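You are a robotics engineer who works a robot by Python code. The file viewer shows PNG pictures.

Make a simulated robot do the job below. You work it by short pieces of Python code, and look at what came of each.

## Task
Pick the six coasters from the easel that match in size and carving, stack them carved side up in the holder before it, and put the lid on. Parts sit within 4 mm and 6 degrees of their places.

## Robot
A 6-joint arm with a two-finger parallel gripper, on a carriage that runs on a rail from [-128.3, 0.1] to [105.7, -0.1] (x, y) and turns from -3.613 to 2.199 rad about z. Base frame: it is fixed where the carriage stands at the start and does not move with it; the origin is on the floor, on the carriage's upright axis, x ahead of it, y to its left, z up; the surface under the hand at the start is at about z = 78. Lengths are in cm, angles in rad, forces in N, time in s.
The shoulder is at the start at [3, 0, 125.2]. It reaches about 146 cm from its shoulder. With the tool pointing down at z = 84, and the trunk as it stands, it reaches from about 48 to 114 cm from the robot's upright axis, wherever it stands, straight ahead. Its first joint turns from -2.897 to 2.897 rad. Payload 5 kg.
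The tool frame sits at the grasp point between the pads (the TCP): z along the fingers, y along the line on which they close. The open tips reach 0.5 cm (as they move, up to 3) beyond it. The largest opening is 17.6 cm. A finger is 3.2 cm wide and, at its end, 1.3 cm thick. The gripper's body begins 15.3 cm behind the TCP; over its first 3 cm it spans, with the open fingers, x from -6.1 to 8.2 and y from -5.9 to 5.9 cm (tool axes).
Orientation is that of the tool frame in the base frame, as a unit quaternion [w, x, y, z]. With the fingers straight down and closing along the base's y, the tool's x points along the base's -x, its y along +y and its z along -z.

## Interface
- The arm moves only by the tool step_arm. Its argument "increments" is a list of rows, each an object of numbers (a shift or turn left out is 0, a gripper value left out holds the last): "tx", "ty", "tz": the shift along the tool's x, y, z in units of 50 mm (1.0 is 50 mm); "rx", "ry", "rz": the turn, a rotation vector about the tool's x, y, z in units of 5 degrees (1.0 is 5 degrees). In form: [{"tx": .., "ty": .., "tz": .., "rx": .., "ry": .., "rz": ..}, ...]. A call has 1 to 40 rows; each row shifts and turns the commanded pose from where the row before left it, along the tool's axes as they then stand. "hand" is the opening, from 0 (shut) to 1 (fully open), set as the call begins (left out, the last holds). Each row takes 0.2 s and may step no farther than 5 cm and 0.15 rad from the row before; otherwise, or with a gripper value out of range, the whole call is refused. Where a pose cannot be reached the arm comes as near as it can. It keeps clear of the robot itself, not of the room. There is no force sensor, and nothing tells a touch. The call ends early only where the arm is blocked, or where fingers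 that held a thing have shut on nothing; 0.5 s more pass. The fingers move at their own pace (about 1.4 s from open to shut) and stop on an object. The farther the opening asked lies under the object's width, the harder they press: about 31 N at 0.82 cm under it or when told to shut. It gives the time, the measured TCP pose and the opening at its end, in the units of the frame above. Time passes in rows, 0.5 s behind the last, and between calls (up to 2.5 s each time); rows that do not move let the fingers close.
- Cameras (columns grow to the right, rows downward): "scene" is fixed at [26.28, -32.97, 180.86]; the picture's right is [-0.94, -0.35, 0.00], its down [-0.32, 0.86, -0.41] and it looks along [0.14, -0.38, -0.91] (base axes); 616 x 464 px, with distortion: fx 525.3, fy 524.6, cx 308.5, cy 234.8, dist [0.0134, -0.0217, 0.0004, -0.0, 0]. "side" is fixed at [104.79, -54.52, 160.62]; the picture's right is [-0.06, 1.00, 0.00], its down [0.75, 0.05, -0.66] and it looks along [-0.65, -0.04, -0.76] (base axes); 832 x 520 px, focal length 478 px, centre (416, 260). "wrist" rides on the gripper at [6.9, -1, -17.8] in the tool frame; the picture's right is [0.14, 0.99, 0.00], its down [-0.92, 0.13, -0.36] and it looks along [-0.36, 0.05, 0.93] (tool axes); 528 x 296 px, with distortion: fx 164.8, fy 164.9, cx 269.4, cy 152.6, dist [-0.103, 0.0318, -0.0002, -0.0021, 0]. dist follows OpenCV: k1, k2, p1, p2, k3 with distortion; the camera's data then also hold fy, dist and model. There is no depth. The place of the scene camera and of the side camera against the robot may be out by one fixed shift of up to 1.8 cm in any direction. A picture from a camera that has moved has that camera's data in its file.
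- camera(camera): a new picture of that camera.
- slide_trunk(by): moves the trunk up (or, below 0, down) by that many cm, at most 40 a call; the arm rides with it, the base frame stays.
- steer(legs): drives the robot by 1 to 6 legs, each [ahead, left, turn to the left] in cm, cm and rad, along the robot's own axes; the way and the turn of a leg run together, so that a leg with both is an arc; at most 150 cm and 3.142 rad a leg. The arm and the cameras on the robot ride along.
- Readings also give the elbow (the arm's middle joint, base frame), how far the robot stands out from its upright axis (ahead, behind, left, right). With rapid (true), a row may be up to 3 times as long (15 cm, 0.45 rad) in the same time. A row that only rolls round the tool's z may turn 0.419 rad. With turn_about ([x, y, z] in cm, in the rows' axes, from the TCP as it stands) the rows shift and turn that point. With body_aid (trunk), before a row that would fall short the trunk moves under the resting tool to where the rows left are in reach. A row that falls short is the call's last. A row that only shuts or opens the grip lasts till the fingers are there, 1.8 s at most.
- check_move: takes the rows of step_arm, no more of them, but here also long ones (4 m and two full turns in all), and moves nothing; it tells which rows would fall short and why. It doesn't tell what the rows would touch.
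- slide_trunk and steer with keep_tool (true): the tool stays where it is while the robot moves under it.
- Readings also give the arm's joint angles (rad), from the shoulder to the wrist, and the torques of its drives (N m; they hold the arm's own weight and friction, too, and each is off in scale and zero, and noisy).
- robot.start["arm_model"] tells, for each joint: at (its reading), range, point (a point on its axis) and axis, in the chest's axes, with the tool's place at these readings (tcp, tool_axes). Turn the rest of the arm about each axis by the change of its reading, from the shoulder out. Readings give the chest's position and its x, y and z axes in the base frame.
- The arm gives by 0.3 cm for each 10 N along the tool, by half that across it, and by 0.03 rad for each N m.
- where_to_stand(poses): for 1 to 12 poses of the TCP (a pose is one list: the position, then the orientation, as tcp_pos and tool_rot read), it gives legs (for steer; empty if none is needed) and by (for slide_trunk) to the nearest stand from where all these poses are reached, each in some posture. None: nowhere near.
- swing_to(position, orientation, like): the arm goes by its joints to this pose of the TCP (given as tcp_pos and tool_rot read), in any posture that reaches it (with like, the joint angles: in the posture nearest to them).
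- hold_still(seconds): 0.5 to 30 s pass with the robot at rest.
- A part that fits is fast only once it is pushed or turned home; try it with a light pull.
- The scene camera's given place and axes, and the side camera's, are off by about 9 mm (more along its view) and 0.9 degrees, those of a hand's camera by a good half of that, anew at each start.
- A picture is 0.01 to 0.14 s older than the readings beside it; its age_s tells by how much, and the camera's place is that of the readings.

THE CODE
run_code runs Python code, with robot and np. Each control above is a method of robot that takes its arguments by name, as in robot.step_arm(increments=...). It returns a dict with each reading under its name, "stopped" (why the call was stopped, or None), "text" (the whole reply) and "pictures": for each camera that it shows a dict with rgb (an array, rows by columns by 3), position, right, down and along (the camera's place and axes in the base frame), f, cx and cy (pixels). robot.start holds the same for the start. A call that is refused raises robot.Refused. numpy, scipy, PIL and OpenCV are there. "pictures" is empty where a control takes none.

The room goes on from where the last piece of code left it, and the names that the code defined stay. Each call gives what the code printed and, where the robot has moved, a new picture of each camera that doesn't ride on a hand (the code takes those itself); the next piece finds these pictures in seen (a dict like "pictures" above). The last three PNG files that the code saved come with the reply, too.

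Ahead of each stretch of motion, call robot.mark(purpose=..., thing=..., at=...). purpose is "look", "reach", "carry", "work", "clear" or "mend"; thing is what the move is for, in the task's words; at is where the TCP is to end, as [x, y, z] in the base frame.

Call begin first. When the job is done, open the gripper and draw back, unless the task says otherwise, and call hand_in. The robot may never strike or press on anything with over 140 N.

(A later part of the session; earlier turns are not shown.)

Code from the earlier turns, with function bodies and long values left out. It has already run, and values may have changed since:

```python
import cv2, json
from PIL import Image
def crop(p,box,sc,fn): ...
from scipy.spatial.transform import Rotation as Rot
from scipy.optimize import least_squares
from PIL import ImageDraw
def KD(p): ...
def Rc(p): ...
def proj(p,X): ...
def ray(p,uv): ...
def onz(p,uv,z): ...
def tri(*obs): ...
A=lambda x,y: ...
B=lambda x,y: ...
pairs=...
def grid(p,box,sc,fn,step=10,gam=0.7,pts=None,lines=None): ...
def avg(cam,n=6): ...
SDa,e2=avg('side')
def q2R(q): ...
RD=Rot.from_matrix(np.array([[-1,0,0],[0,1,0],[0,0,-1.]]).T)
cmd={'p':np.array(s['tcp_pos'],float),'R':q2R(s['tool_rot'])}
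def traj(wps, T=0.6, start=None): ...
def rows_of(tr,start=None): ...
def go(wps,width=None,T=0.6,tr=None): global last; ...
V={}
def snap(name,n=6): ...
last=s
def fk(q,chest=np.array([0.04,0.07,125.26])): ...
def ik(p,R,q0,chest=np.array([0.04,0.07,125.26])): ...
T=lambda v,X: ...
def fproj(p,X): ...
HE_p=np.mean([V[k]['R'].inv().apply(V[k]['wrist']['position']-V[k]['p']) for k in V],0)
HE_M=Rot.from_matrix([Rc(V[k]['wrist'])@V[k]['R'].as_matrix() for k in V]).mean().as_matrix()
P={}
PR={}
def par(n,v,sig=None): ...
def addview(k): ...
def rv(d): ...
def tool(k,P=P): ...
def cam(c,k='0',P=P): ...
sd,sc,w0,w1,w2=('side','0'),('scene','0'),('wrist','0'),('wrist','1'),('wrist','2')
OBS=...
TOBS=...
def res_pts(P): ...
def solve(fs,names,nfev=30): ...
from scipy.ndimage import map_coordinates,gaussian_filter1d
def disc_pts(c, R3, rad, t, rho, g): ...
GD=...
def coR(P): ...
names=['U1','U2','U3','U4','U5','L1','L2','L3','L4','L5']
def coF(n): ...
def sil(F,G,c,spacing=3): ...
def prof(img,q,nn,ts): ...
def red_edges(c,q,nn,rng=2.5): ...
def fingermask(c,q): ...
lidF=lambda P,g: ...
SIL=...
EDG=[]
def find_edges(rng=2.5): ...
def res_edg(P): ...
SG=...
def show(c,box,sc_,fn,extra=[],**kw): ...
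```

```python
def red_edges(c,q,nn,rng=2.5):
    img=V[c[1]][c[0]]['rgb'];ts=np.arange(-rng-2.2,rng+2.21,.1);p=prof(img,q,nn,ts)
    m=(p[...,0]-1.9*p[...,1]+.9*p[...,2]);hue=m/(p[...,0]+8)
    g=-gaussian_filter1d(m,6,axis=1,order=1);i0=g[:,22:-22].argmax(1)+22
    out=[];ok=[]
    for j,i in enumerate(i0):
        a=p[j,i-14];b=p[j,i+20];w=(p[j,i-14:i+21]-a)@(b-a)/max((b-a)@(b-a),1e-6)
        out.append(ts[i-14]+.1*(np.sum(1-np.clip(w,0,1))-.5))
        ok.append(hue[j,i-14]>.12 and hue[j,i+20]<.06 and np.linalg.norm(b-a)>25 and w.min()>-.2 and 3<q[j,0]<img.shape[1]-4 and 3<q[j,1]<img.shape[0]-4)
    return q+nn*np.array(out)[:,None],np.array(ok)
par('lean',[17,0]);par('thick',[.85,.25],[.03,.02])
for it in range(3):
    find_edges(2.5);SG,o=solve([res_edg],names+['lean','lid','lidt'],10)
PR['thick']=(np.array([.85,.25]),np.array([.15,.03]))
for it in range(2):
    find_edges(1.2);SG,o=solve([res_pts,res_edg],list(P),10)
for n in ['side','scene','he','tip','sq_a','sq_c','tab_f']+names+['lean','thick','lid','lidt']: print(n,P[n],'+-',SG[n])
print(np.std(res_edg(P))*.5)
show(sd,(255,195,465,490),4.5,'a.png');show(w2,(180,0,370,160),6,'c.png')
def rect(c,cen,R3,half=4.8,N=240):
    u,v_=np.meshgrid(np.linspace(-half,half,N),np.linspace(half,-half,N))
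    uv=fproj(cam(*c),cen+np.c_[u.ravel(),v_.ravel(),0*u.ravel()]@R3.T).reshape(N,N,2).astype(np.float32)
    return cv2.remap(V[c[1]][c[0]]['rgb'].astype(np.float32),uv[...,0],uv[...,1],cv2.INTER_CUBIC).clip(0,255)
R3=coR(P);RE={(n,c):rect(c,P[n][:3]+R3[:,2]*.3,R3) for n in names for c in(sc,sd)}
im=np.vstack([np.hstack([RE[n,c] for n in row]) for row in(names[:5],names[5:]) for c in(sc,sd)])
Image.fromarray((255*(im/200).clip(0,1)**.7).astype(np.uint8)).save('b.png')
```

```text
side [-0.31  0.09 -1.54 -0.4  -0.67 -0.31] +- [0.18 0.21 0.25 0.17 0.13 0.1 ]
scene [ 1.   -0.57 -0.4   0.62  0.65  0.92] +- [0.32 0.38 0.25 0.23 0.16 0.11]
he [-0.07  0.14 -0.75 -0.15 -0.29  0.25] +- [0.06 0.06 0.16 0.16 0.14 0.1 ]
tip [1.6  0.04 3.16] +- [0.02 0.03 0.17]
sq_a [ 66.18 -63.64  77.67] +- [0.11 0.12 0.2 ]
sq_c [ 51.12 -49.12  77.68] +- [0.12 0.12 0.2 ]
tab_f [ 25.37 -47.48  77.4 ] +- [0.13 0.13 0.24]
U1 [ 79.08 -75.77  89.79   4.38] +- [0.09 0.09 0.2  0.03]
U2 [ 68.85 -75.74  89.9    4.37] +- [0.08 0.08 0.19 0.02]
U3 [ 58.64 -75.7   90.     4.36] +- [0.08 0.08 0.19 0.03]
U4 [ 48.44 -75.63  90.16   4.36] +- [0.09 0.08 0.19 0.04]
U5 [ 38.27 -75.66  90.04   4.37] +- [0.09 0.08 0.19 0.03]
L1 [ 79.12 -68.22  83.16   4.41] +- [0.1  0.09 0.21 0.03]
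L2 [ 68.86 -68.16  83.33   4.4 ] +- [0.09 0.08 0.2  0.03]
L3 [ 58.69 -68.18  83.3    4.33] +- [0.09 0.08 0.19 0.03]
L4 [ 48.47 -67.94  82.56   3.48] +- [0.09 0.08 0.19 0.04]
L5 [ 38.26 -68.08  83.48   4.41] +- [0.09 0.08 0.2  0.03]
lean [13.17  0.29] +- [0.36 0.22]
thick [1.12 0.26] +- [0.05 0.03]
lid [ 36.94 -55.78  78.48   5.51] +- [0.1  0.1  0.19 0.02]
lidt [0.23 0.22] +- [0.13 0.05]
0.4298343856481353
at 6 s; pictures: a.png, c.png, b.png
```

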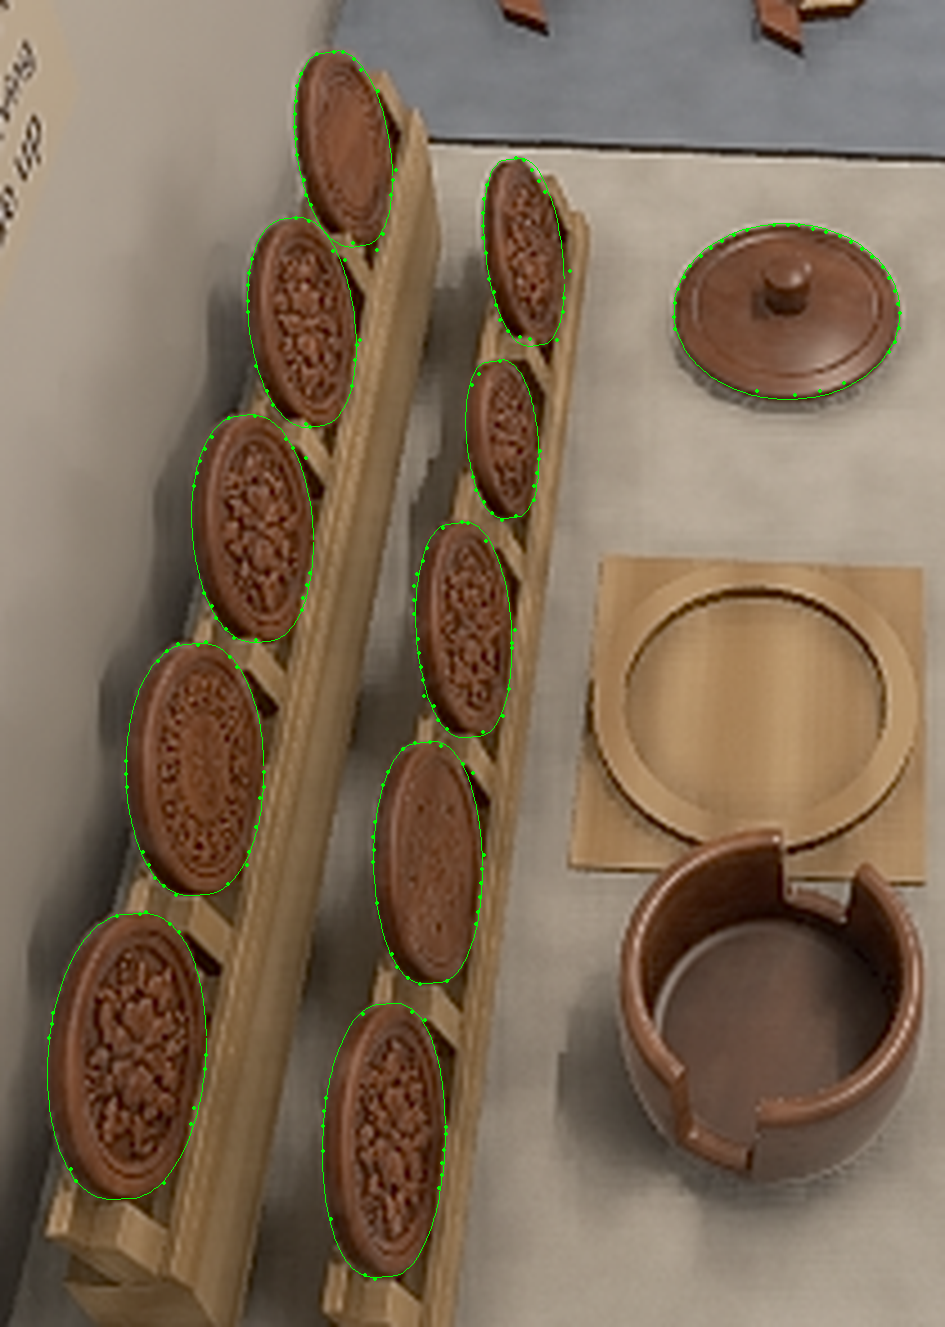

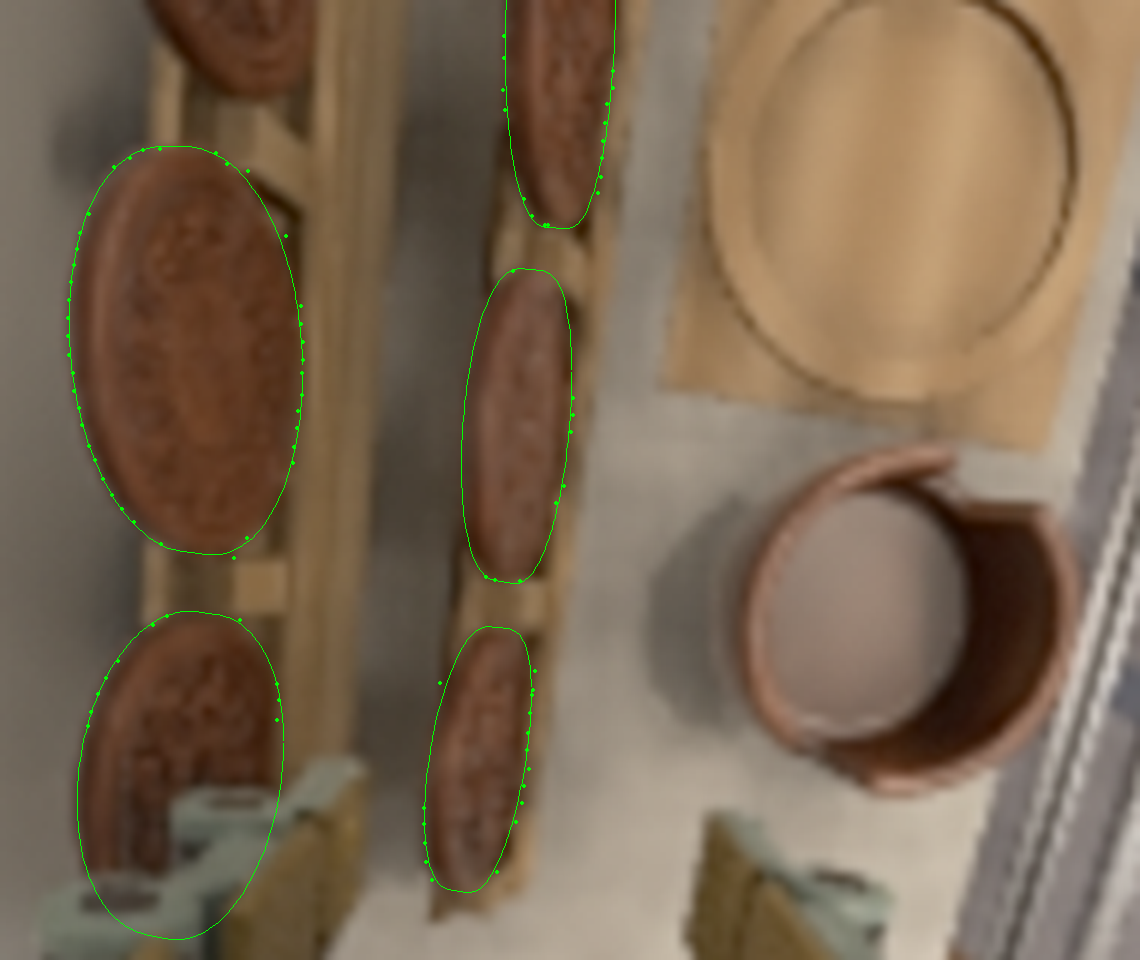

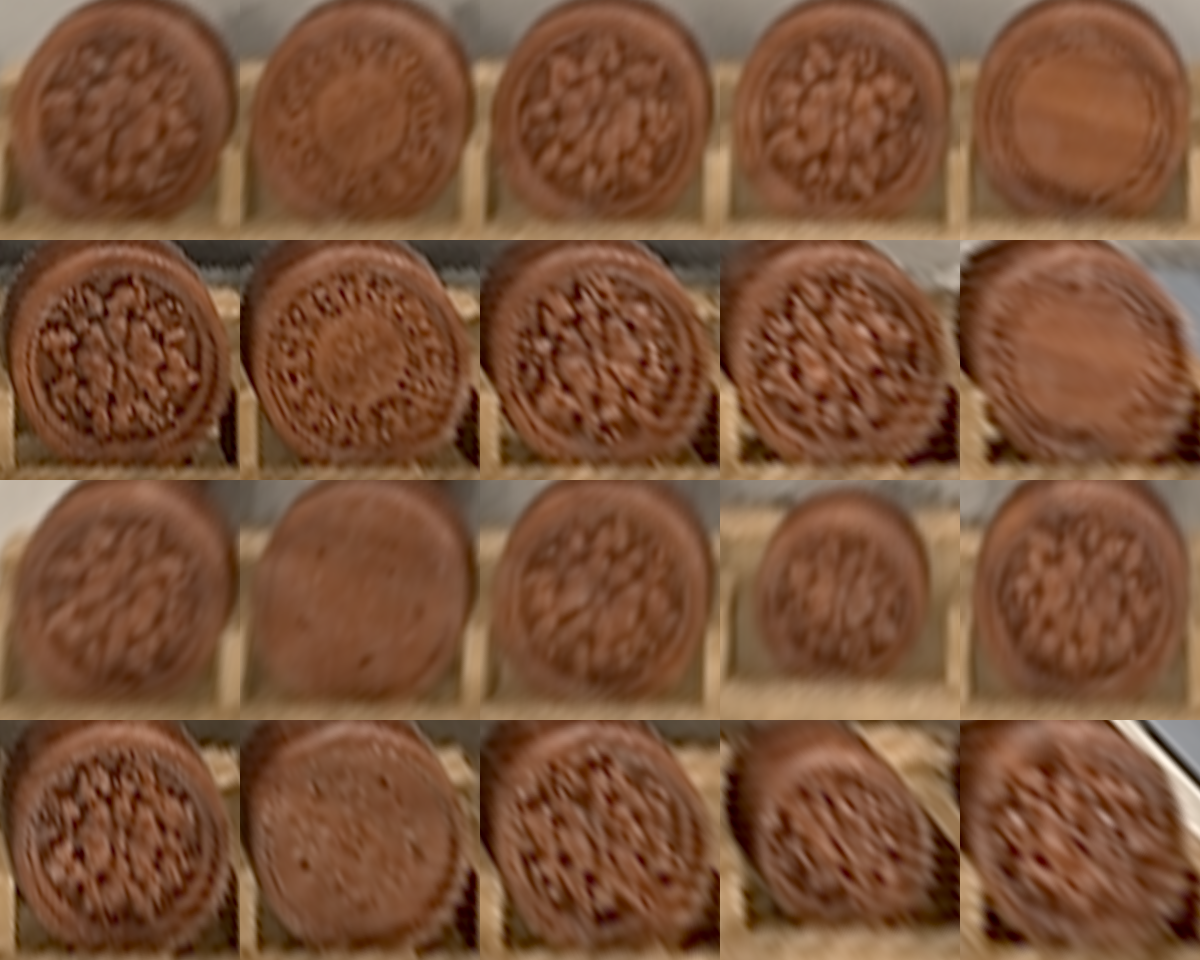

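```python
def hp(a):
    g=np.log(a.mean(2)+10).astype(np.float32);return cv2.GaussianBlur(g,(0,0),3)-cv2.GaussianBlur(g,(0,0),11)
def match(a,b):
    best=(-1,0);A_=hp(a)[58:182,58:182]
    for ang in range(0,360,3):
        B_=cv2.warpAffine(hp(b),cv2.getRotationMatrix2D((119.5,119.5),ang,1),(240,240))[68:172,68:172]
        m=cv2.matchTemplate(A_,B_,cv2.TM_CCOEFF_NORMED).max()
        if m>best[0]: best=(round(float(m),2),ang)
    return best
for n in names: print(n,[match(RE[n,sc],RE[m,sc]) for m in('U3','U4')],[match(RE[n,c],RE['U1',sd]) for c in(sc,sd)])
# holder: hand-picked points (zoomed picture coordinates)
S_=lambda L:np.array([(385+x/13-.5,372+y/13-.5) for x,y in L]);C_=lambda L:np.array([(95+x/15-.5,222+y/15-.5) for x,y in L]);W_=lambda L:np.array([(180+x/6-.5,y/6-.5) for x,y in L])
HO={'in':{sd:S_([(540,145),(450,155),(350,198),(270,260),(205,350),(175,450),(178,570),(215,670),(265,750),(540,875),(640,870),(740,832),(830,750),(895,650),(922,530),(912,420),(865,320),(810,260)]),
 sc:C_([(420,185),(500,157),(600,152),(700,178),(780,235),(845,325),(872,420),(868,520),(848,590),(190,380),(160,460),(150,560),(175,660),(240,745),(330,800),(440,822),(550,815),(630,790)]),
 w2:W_([(930,477),(870,485),(815,510),(775,560),(763,620),(775,690),(880,775),(950,765),(1010,730),(1050,670),(1058,600),(1040,545)])},
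 'out':{sd:S_([(540,97),(440,107),(330,152),(230,225),(150,330),(108,440),(850,230),(930,330),(972,450),(977,540),(560,948),(680,930),(790,870)]),
 sc:C_([(400,142),(480,110),(580,98),(680,112),(780,165),(860,240),(140,360),(102,460),(93,570),(118,680),(180,770),(290,850),(420,888),(560,880)]),
 w2:W_([(920,448),(850,460),(790,500),(750,560),(738,625),(750,690),(880,795),(950,787),(1020,745),(1068,680),(1082,600),(1065,540)])},
 'fl':{sd:S_([(205,620),(235,520),(300,435),(400,378),(520,355),(620,365)]),sc:C_([(420,425),(500,372),(600,338),(700,327),(800,340)]),w2:W_([(900,497),(945,540),(968,600),(955,670),(910,720),(850,738),(810,730)])}}
par('hc',[72.75,-55.15]);par('hr',[4.8,5.5,4.6]);par('hz',[84.5,84.3,78.5])
def res_hold(P):
    r=[]
    for i,k in enumerate(('in','out','fl')):
        for c,uv in HO[k].items():
            X=onz(cam(*c,P=P),uv,P['hz'][i]);r.append((np.linalg.norm(X[:,:2]-P['hc'],axis=1)-P['hr'][i])/.1)
    return np.concatenate(r)
SG,o=solve([res_hold],['hc','hr','hz'])
for n in('hc','hr','hz'): print(n,P[n],SG[n])
print(np.std(res_hold(P))*.1)
for nm,a,b in [('top a',(570,130),(850,630)),('top b',(785,225),(675,790)),('top c',(272,810),(375,180)),('top d',(497,905),(180,340)),('bot a',(595,285),(945,780)),('bot b',(752,345),(820,905)),('bot c',(305,980),(450,325)),('bot d',(470,1045),(320,440))]:
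    X,e=tri((cam(*sd),S_([a])[0]),(cam(*sc),C_([b])[0]));d=X[:2]-P['hc'];print(nm,X,np.round(e,2),np.linalg.norm(d).round(2),np.degrees(np.arctan2(d[1],d[0])).round(1))
circ=lambda c,r,z:np.c_[c[0]+r*np.cos(np.linspace(0,6.284,90)),c[1]+r*np.sin(np.linspace(0,6.284,90)),np.full(90,z)]
hl=lambda c:[fproj(cam(*c),circ(P['hc'],P['hr'][i],P['hz'][i])) for i in range(3)]
grid(SDa,(385,372,470,465),10,'a.png',0,lines=hl(sd));grid(V['2']['wrist'],(295,65,370,140),10,'b.png',0,lines=hl(w2))
grid(SDa,(398,235,462,292),16,'c.png',5)
```

```text
U1 [(0.86, 351), (0.84, 324)] [(0.82, 315), (1.0, 0)]
U2 [(0.22, 168), (0.25, 132)] [(0.2, 144), (0.3, 192)]
U3 [(1.0, 0), (0.85, 18)] [(0.85, 324), (0.81, 9)]
U4 [(0.85, 342), (1.0, 0)] [(0.81, 351), (0.82, 36)]
U5 [(0.27, 333), (0.31, 351)] [(0.27, 339), (0.32, 339)]
L1 [(0.86, 342), (0.82, 0)] [(0.78, 306), (0.83, 351)]
L2 [(0.25, 270), (0.33, 288)] [(0.31, 276), (0.26, 60)]
L3 [(0.81, 351), (0.84, 324)] [(0.8, 315), (0.77, 0)]
L4 [(0.26, 45), (0.25, 186)] [(0.24, 357), (0.22, 315)]
L5 [(0.86, 0), (0.86, 18)] [(0.84, 324), (0.59, 9)]
hc [ 72.88 -55.17] [0.02 0.02]
hr [4.7  5.49 4.4 ] [0.02 0.02 0.07]
hz [84.29 84.11 78.8 ] [0.05 0.06 0.19]
0.11178688593368531
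top a [ 67.86 -54.95  84.3 ] [0.05 0.05] 5.02 177.5
top b [ 68.96 -52.18  84.17] [0.09 0.09] 4.93 142.6
top c [ 76.81 -58.26  84.1 ] [0.09 0.09] 5.0 -38.2
top d [ 77.91 -55.37  84.3 ] [0.02 0.02] 5.04 -2.3
bot a [ 67.72 -54.58  79.41] [0.07 0.07] 5.19 173.5
bot b [ 68.45 -52.42  79.36] [0.06 0.06] 5.21 148.1
bot c [ 77.19 -57.94  79.38] [0.1 0.1] 5.12 -32.7
bot d [ 77.93 -55.79  79.49] [0.07 0.07] 5.09 -6.9
at 6 s; pictures: a.png, b.png, c.png
```

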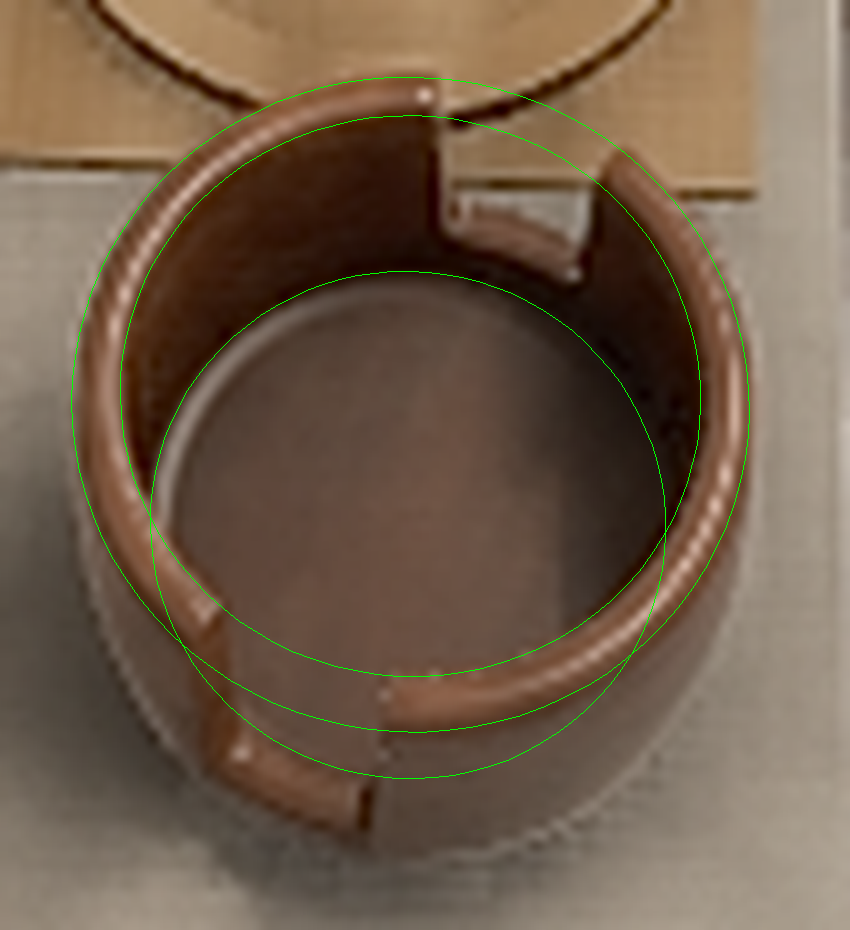

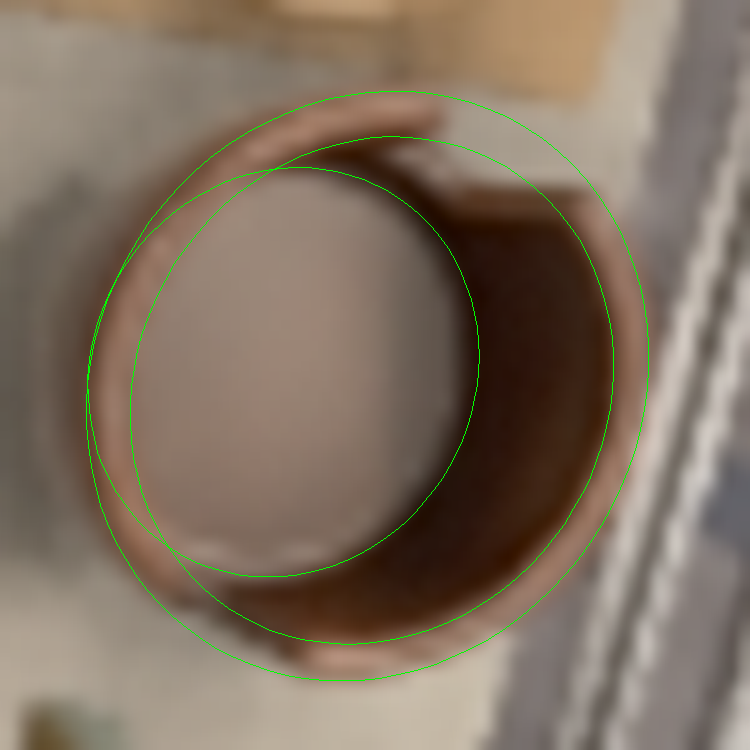

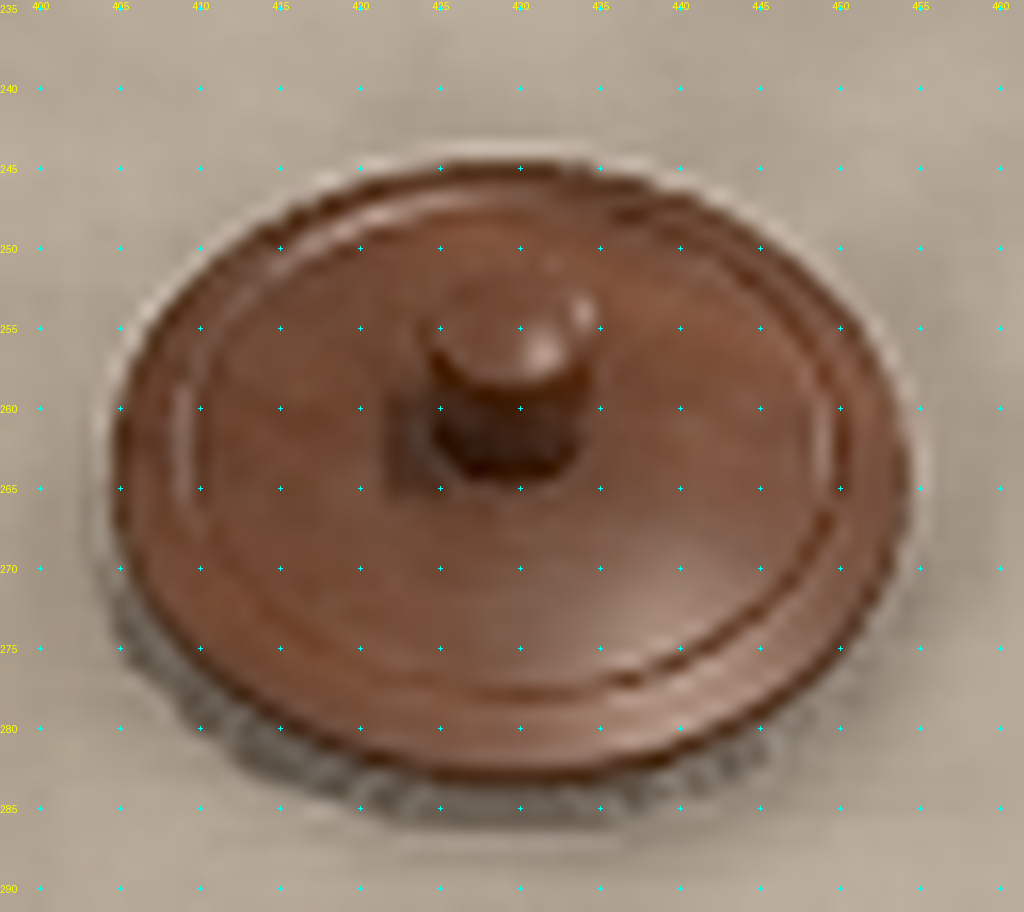

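```python
def onx(p,uv,x):
    d=ray(p,uv); t=(x-p['position'][0])/d[:,0]; return p['position']+d*t[:,None]
E_=lambda x,y:(250+x/9-.5,380+y/9-.5)
for nm,q in dict(Lbk1=(693,958),Lbk2=(728,962),Ldiv=(817,975),Ldivb=(878,1040),Llip=(900,1020),Lbase=(940,1067),Lbase2=(693,1057),Ubk1=(137,805),Ubk2=(178,808),Udiv=(280,830),Udivb=(358,888),Ulip=(385,880),Ulip2=(428,905),Ubase=(510,1043),Ub2=(178,903)).items(): print(nm,onx(cam(*sd),E_(*q),84.85)[0])
# cross-section at the easel's end
ys,zs=np.meshgrid(np.linspace(-80,-64,800),np.linspace(96,76,1000))
uv=fproj(cam(*sd),np.c_[np.full(ys.size,84.85),ys.ravel(),zs.ravel()]).reshape(1000,800,2).astype(np.float32)
im=cv2.remap(SDa['rgb'].astype(np.float32),uv[...,0],uv[...,1],cv2.INTER_CUBIC).clip(0,255)
im=Image.fromarray((255*(im/200).clip(0,1)**.7).astype(np.uint8));d=ImageDraw.Draw(im)
for n in('L1','U1'):
    R3=coR(P);pts=[P[n][:3]+R3[:,1]*a*4.38+R3[:,2]*b*.45 for a,b in((1,1),(1,-1),(-1,-1),(-1,1),(1,1))]
    d.line([((p[1]+80)*50,(96-p[2])*50) for p in pts],fill=(0,255,0))
im.save('a.png')
grid(V['1']['side'],(320,140,420,215),12,'b.png',5)
```

```text
Lbk1 [ 84.85 -69.42  83.14]
Lbk2 [ 84.85 -68.86  83.02]
Ldiv [ 84.85 -67.43  82.54]
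Ldivb [ 84.85 -66.87  78.69]
Llip [ 84.85 -66.33  80.05]
Lbase [ 84.85 -65.95  77.14]
Lbase2 [ 84.85 -70.38  76.85]
Ubk1 [ 84.85 -77.06  89.88]
Ubk2 [ 84.85 -76.42  89.84]
Udiv [ 84.85 -75.02  88.99]
Udivb [ 84.85 -74.41  86.09]
Ulip [ 84.85 -73.86  86.62]
Ulip2 [ 84.85 -73.42  85.35]
Ubase [ 84.85 -73.6   77.09]
Ub2 [ 84.85 -77.69  84.66]
at 6 s; pictures: a.png, b.png
```

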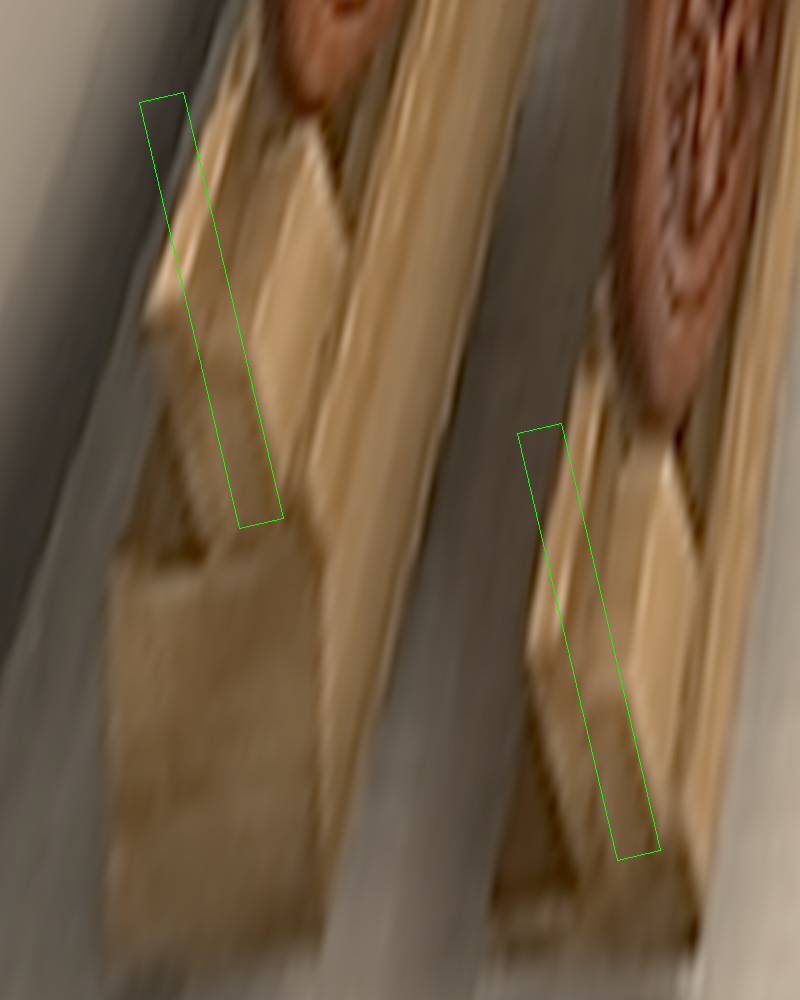

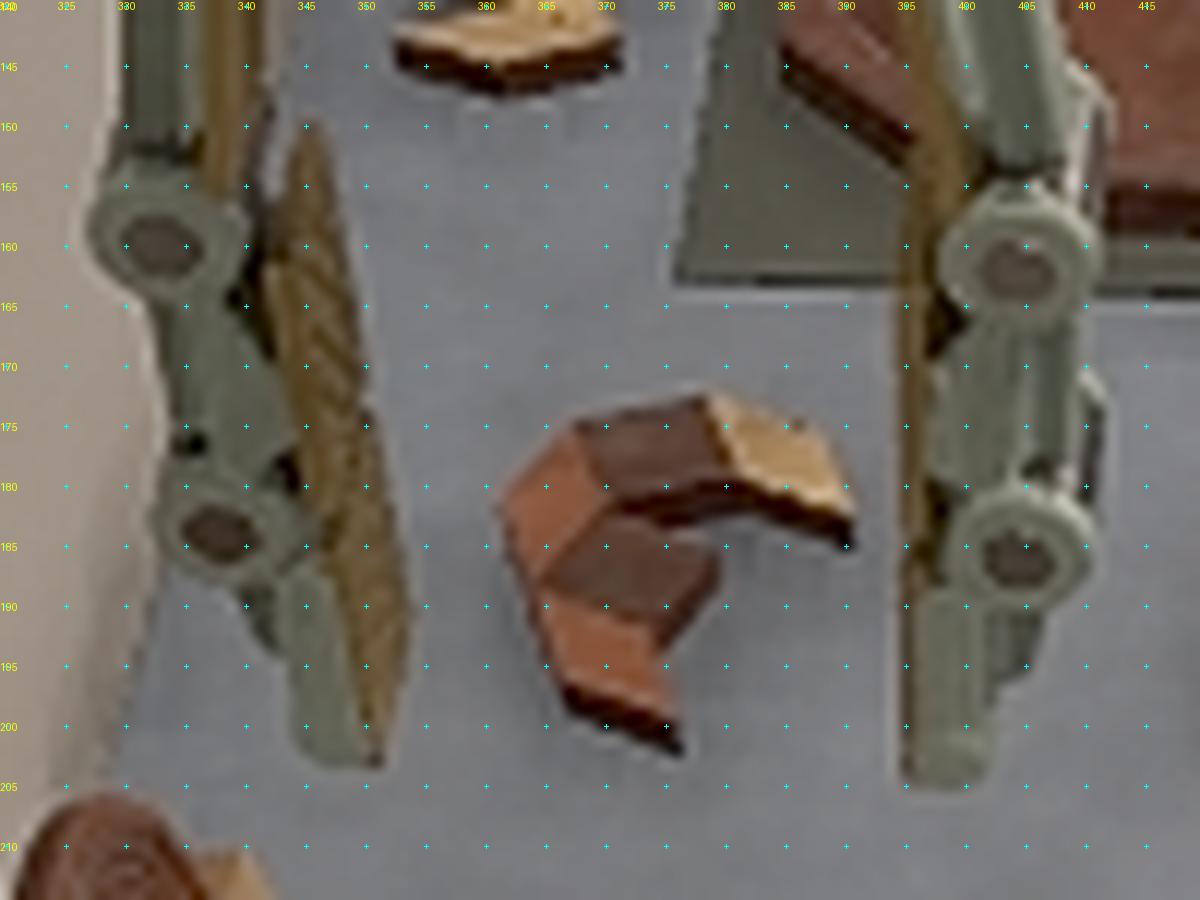

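```python
def jerr():
    q,e=ik(cmd['p'],cmd['R'],last['joint angles']);print('joint err mrad',np.round((np.array(last['joint angles'])-q)*1000,1))
jerr()
DIA=8.75;OV=1.6;TIP=3.05
def Rpick(deg): return Rot.from_rotvec([np.radians(deg),0,0])*RD
FOOT={'L1':(79.1,-67.15,78.98),'L3':(58.69,-67.12,79.05),'L5':(38.28,-67.08,79.12),'U1':(79.08,-74.7,85.6),'U3':(58.66,-74.66,85.72),'U4':(48.46,-74.62,85.8)}
def grasp_pose(n,deg):
    R=Rpick(deg);return np.array(FOOT[n])-R.apply([0,0,DIA-OV+TIP]),R
g,Rg=grasp_pose('L1',8);print(g,Rg.as_matrix().T)
robot.mark(purpose='reach',thing='first matching coaster on the easel',at=g.tolist())
off=np.array([-.15,.05,.05])
r=go([(g+off-Rg.apply([0,0,3.5]),Rg,8),(g+off,Rg,5)],width=4.2);jerr()
v=snap('3');addview('3')
grid(v['wrist'],(190,60,350,240),6,'a.png',10,gam=0.8)
```

```text
joint err mrad [ -2.6   9.8   0.  -21.6  -3.   20.3   7.5]
[ 79.1  -68.57  89.08] [[-1.    0.    0.  ]
 [ 0.    0.99  0.14]
 [ 0.    0.14 -0.99]]
10 rows t 8.1 stopped None pos [78.94, -68.56, 89.04] err [-0.01 -0.04 -0.09] rot err deg [ 0.15 -0.12  0.11] w 4.19 q [0.768, 1.237, 0.0, 0.869, 0.112, 1.134, -0.822]
joint err mrad [ 0.6  2.3  0.  -6.9  1.   3.4 -2.3]
3 fk [ 79.06 -68.66  89.18] read [ 78.94 -68.56  89.04] cam [ 78.94 -68.69  88.91] cmd [ 78.95 -68.52  89.13] rot [-0.   -0.11  0.09] [ 0.15 -0.12  0.11] [ 0.13 -0.    0.15]
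at 8 s; pictures: scene, side, a.png
```

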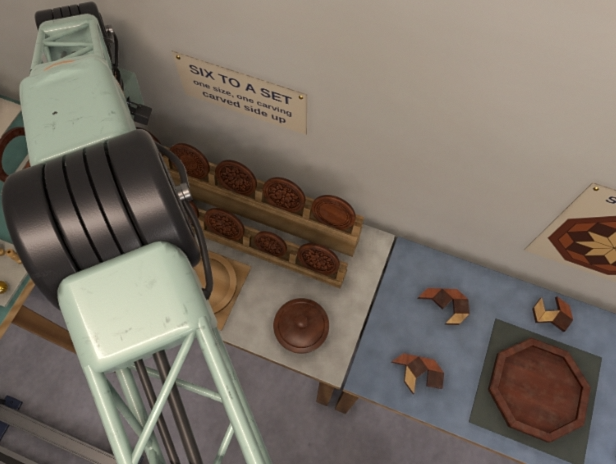

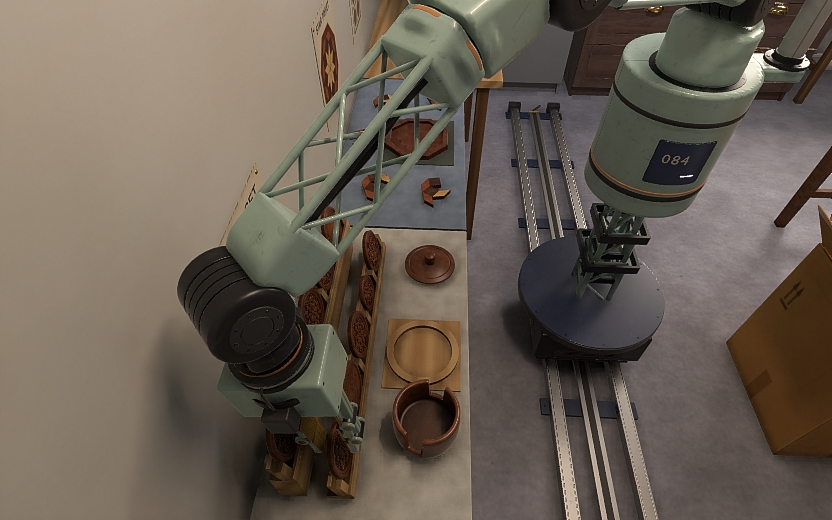

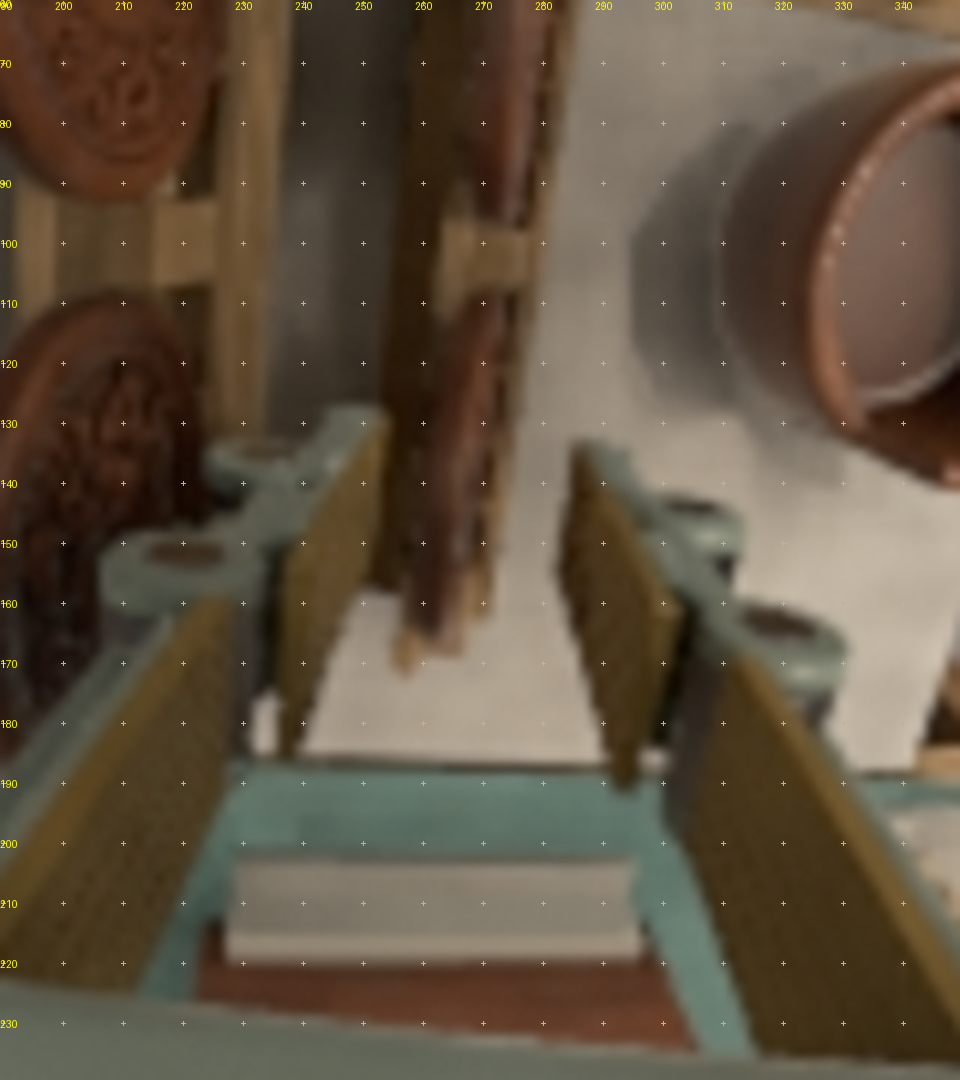

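```python
def grip(width):
    return go(None,width=width,tr=[(cmd['p'],cmd['R'])])
r=grip(0)
v=snap('4');addview('4')
def padlines(k,c):
    t,R=tool(k);w=V[k]['w']/2
    return [fproj(cam(c,k),t+np.array([[1.6,y,0],[1.6,y,TIP],[-1.6,y,TIP],[-1.6,y,0]])@R.T) for y in(-w,w)]
par('held4',[0,0,TIP-OV+DIA/2])
RH=np.array([[1,0,0],[0,0,-1],[0,1,0.]]).T
def heldF(k,n): 
    def F(P,g):
        t,R=tool(k,P);return disc_pts(t+R@P[n][:3],R@RH,DIA/2,TH,.22,g)
    return F
TH=.9
grid(v['wrist'],(220,90,320,200),8,'a.png',0,gam=0.8,lines=padlines('4','wrist')+[sil(heldF('4','held4'),GD,('wrist','4'),1)[1]])
grid(v['side'],(290,400,380,505),9,'b.png',0,lines=padlines('4','side')+[sil(heldF('4','held4'),GD,('side','4'),1)[1]])
```

```text
1 rows t 8.9 stopped None pos [78.96, -68.51, 89.06] err [ 0.01  0.01 -0.07] rot err deg [0.26 0.11 0.12] w 0.89 q [0.768, 1.239, 0.0, 0.866, 0.113, 1.141, -0.822]
4 fk [ 78.99 -68.53  89.12] read [ 78.96 -68.51  89.06] cam [ 79.08 -68.72  88.97] cmd [ 78.95 -68.52  89.13] rot [0.29 0.09 0.1 ] [0.26 0.11 0.12] [0.23 0.1  0.21]
at 9 s; pictures: scene, side, a.png, b.png
```

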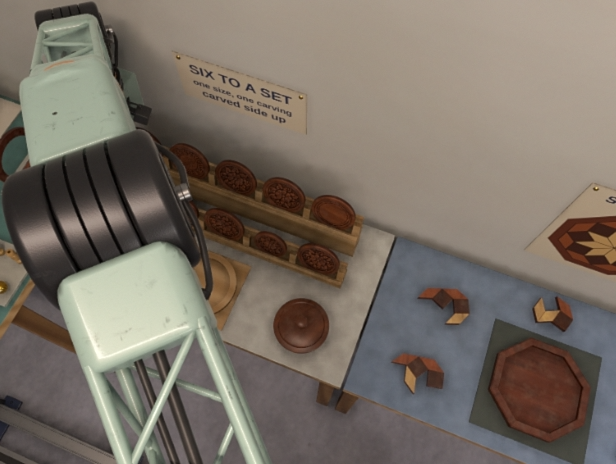

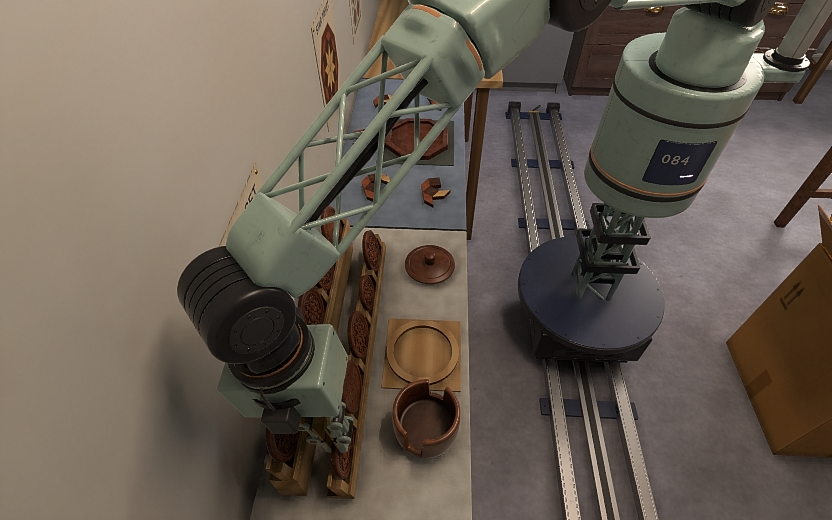

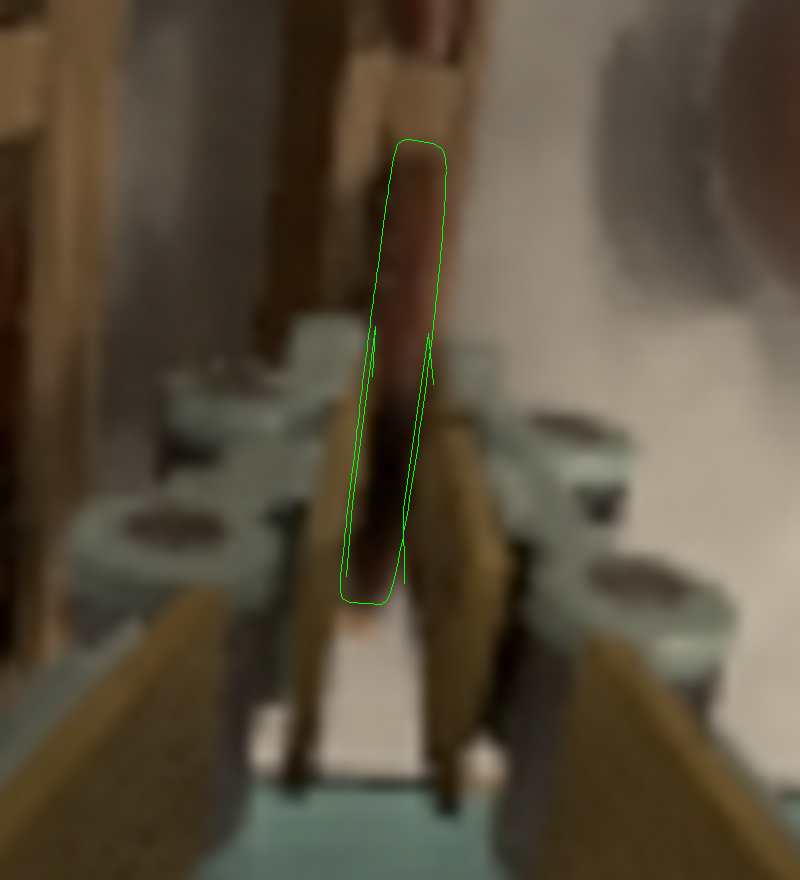

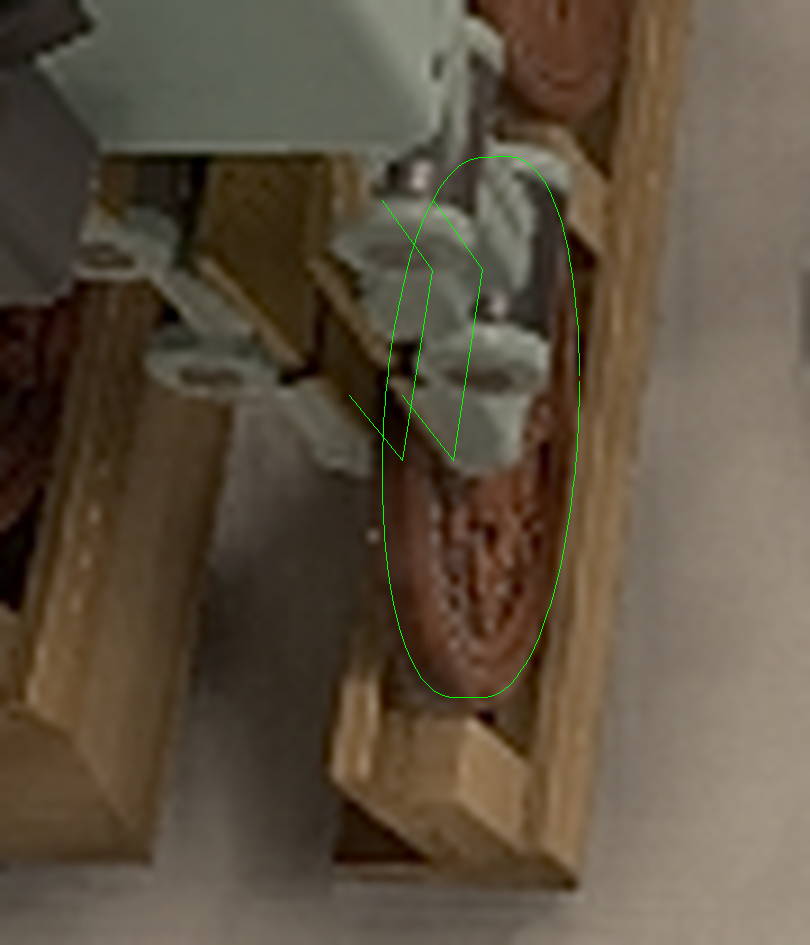

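```python
TH=.92;RIM=84.42;FLOOR=78.45;RIN=4.68;ROUT=5.55
YAW=np.radians(-20);DV=np.array([np.cos(YAW),np.sin(YAW),0]);UP=np.array([0,0,1.])
def Rplace(th):
    t=np.radians(th);z=np.cos(t)*DV-np.sin(t)*UP;y=np.sin(t)*DV+np.cos(t)*UP;return Rot.from_matrix(np.c_[np.cross(y,z),y,z])
GS=np.array([(a,sg,b) for a in np.linspace(0,2*np.pi,180,endpoint=False) for sg in(-1,1) for b in np.linspace(0,np.pi/2,4)])
def finger_pts(w):
    pr=[(0,z) for z in np.arange(-5,TIP,.2)]+[(y,TIP) for y in np.arange(0,1.31,.1)]+[(1.3,z) for z in np.arange(-1,TIP,.1)]+[(2.7,z) for z in np.arange(-6.2,-1.2,.2)]
    for cy,cz,r_ in((1.85,-1.25,1.08),(1.96,-6.3,1.12)): pr+=[(cy+r_*np.cos(a),cz+r_*np.sin(a)) for a in np.arange(0,6.28,.1)]
    return np.array([(x,sg*(w/2+y),z) for x in(-1.66,1.66) for sg in(-1,1) for y,z in pr])
def wall_d(X,hc):
    r_=np.linalg.norm(X[:,:2]-hc,axis=1);a=np.maximum(RIN-r_,r_-ROUT);b=X[:,2]-RIM
    return np.where((a>0)&(b>0),np.hypot(a,b),np.maximum(a,b)).min()
def place_pose(th,shift,zfoot,held,hc):
    R=Rplace(th);t=np.radians(th);c=np.r_[hc,zfoot+(DIA/2-.1)*np.sin(t)+(TH/2-.1)*np.cos(t)+.1]+shift*DV
    return c-R.apply(held),R
def clear(p,R,held,hc,w=.9):
    return wall_d(p+R.apply(disc_pts(held,RH,DIA/2,TH,.1,GS)),hc),wall_d(p+R.apply(finger_pts(w)),hc)
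held=np.array([-.15,0,TIP-OV+DIA/2])
for k in range(6):
    print('level',k)
    for th in range(54-5*k,38-5*k,-3):
        sh=max([x for x in np.arange(0,1.5,.05) if clear(*place_pose(th,x,FLOOR+k*TH+.2,held,P['hc']),held,P['hc'])[0]>.14] or [0])
        t=np.radians(th);p,R=place_pose(th,sh,FLOOR+k*TH+.2,held,P['hc'])
        print(' ',th,round(sh,2),'foot',round(sh+DIA/2*np.cos(t)-TH/2*np.sin(t),2),np.round(clear(p,R,held,P['hc']),2),round(clear(p,R,held,P['hc'],1.7)[1],2))
pre,Rpre=place_pose(52,0,RIM+.8,held,P['hc'])
up=cmd['p']-cmd['R'].apply([0,0,3]);up2=up+[0,1,6.5]
wps=[(up,cmd['R'],8),(up2,cmd['R'],14),(pre+[0,0,3],Rpre,14),(pre,Rpre,5)]
tr=traj(wps);print(len(tr),pre,robot.check_move(increments=rows_of(tr))['text'])
q=last['joint angles']
for p,R in tr[::2]:
    q,e=ik(p,R,q);X=p+R.apply(disc_pts(held,RH,DIA/2,TH,.1,GS));print(p,q,'coaster ymin,zmin',X[:,1].min().round(1),X[:,2].min().round(1),'wrist',fk(q)[2][5])
```

```text
level 0
  54 0.65 foot 2.85 [0.15 1.02] 0.65
  51 0.65 foot 3.05 [0.14 0.73] 0.35
  48 0.6 foot 3.19 [0.15 0.38] 0.02
  45 0.6 foot 3.37 [0.14 0.05] -0.22
  42 0.55 foot 3.49 [ 0.15 -0.24] -0.42
  39 0.5 foot 3.61 [ 0.16 -0.43] -0.41
level 1
  49 0.6 foot 3.12 [0.16 1.05] 0.68
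  46 0.6 foot 3.31 [0.14 0.76] 0.38
  43 0.55 foot 3.44 [0.15 0.4 ] 0.02
  40 0.5 foot 3.56 [0.16 0.03] -0.24
  37 0.5 foot 3.72 [ 0.15 -0.23] -0.43
  34 0.45 foot 3.82 [ 0.15 -0.43] -0.41
level 2
  44 0.55 foot 3.38 [0.16 1.14] 0.76
  41 0.55 foot 3.55 [0.14 0.84] 0.46
  38 0.5 foot 3.66 [0.15 0.48] 0.09
  35 0.45 foot 3.77 [0.16 0.09] -0.19
  32 0.45 foot 3.92 [ 0.14 -0.19] -0.43
  29 0.4 foot 4.0 [ 0.15 -0.41] -0.43
level 3
  39 0.5 foot 3.61 [0.16 1.27] 0.89
  36 0.45 foot 3.72 [0.16 0.93] 0.55
  33 0.45 foot 3.87 [0.15 0.59] 0.21
  30 0.4 foot 3.96 [0.15 0.21] -0.11
  27 0.35 foot 4.04 [ 0.16 -0.15] -0.4
  24 0.3 foot 4.11 [ 0.17 -0.41] -0.43
level 4
  34 0.45 foot 3.82 [0.15 1.44] 1.06
  31 0.4 foot 3.91 [0.16 1.1 ] 0.71
  28 0.35 foot 4.0 [0.17 0.72] 0.33
  25 0.35 foot 4.12 [0.15 0.35] -0.02
  22 0.3 foot 4.18 [ 0.15 -0.05] -0.35
  19 0.25 foot 4.24 [ 0.16 -0.37] -0.41
level 5
  29 0.45 foot 4.05 [0.15 1.67] 1.28
  26 0.35 foot 4.08 [0.17 1.28] 0.89
  23 0.3 foot 4.15 [0.17 0.9 ] 0.5
  20 0.25 foot 4.2 [0.17 0.49] 0.1
  17 0.2 foot 4.25 [0.18 0.08] -0.24
  14 0.2 foot 4.33 [ 0.15 -0.28] -0.42
25 [ 69.56 -53.8   93.5 ] every row is in reach
[ 78.95 -68.56  89.41] [ 0.77  1.23  0.    0.87  0.11  1.13 -0.82] coaster ymin,zmin -68.8 79.3 wrist [ 78.95 -73.2  122.38]
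[ 78.95 -68.71  91.72] [ 0.77  1.21  0.    0.87  0.11  1.16 -0.82] coaster ymin,zmin -69.0 81.6 wrist [ 78.95 -73.35 124.7 ]
[ 78.89 -68.22  96.19] [ 0.77  1.16  0.    0.89  0.11  1.19 -0.8 ] coaster ymin,zmin -68.5 86.0 wrist [ 78.73 -72.93 129.15]
[ 78.16 -66.76  98.38] [ 0.78  1.09  0.    1.01  0.18  1.12 -0.71] coaster ymin,zmin -67.2 88.3 wrist [ 75.98 -72.2  131.16]
[ 76.89 -64.84  98.14] [ 0.81  1.03  0.    1.19  0.31  0.96 -0.59] coaster ymin,zmin -66.2 88.2 wrist [ 71.05 -70.81 130.38]
[ 75.61 -62.91  97.85] [ 0.83  0.97  0.    1.37  0.47  0.79 -0.5 ] coaster ymin,zmin -65.2 88.1 wrist [ 66.1  -68.45 129.29]
[ 74.33 -60.99  97.57] [ 0.84  0.91  0.    1.54  0.69  0.63 -0.47] coaster ymin,zmin -64.2 88.1 wrist [ 61.46 -65.14 128.  ]
[ 73.05 -59.06  97.28] [ 0.84  0.87  0.    1.7   1.01  0.48 -0.55] coaster ymin,zmin -63.1 88.1 wrist [ 57.35 -60.99 126.58]
[ 71.77 -57.13  97.  ] [ 0.83  0.84  0.    1.85  1.5   0.39 -0.8 ] coaster ymin,zmin -61.8 88.2 wrist [ 53.97 -56.15 125.12]
[ 70.49 -55.21  96.71] [ 0.81  0.81  0.    1.99  2.1   0.38 -1.14] coaster ymin,zmin -60.5 88.2 wrist [ 51.49 -50.83 123.7 ]
[ 69.66 -53.96  95.83] [ 0.78  0.82  0.    2.06  2.46  0.44 -1.31] coaster ymin,zmin -59.6 87.5 wrist [ 50.4  -47.25 122.14]
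[ 69.56 -53.8   94.17] [ 0.78  0.84  0.    2.07  2.53  0.46 -1.36] coaster ymin,zmin -59.5 85.9 wrist [ 50.29 -46.79 120.41]
[ 69.56 -53.8   93.5 ] [ 0.78  0.85  0.    2.07  2.54  0.47 -1.37] coaster ymin,zmin -59.5 85.2 wrist [ 50.29 -46.79 119.74]
at 9 s; pictures: scene, side
```

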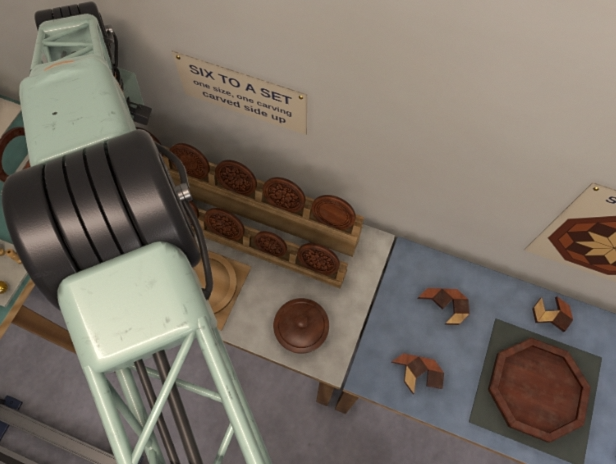

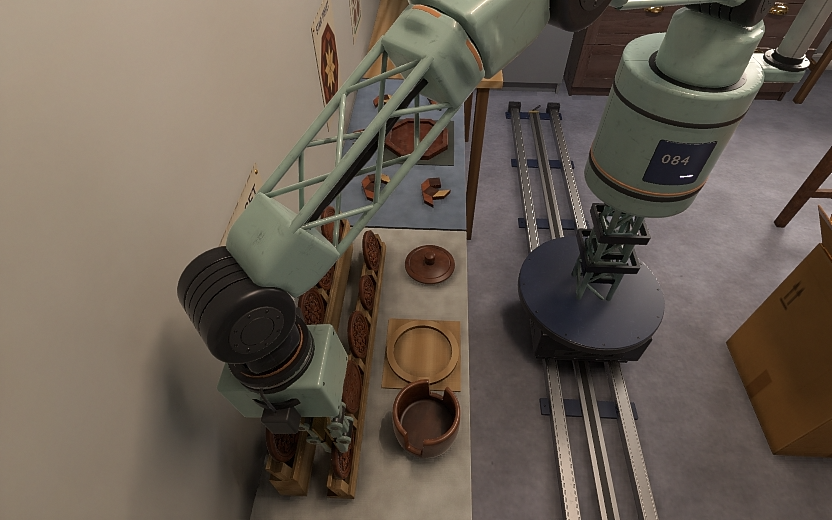

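```python
robot.mark(purpose='carry',thing='first coaster into the holder',at=place_pose(51,.6,FLOOR+.2,held,P['hc'])[0].tolist())
r=go(wps);jerr()
v=snap('5');addview('5');par('held5',held)
def showheld(k,boxw=(205,85,320,200),boxs=(380,350,470,465)):
    for c,box,sc_,fn in(('wrist',boxw,9,'a.png'),('side',boxs,10,'b.png')):
        grid(V[k][c],box,sc_,fn,0,lines=padlines(k,c)+[sil(heldF(k,'held'+k),GD,(c,k),1)[1]]+hl((c,k))[:2])
showheld('5');grid(v['wrist'],(205,85,320,200),9,'c.png',5)
```

```text
25 rows t 14.4 stopped None pos [69.7, -53.95, 93.38] err [ 0.14 -0.15 -0.12] rot err deg [ 0.09  0.28 -0.14] w 0.89 q [0.78, 0.852, 0.0, 2.065, 2.538, 0.463, -1.363]
joint err mrad [-1.2  0.2  0.  -4.1  1.1 -7.7  4.3]
5 fk [ 69.62 -53.92  93.47] read [ 69.7  -53.95  93.38] cam [ 69.41 -54.03  93.35] cmd [ 69.56 -53.8   93.5 ] rot [ 0.08  0.21 -0.24] [ 0.09  0.28 -0.14] [ 0.04  0.38 -0.19]
at 14 s; pictures: scene, side, a.png, b.png, c.png
```

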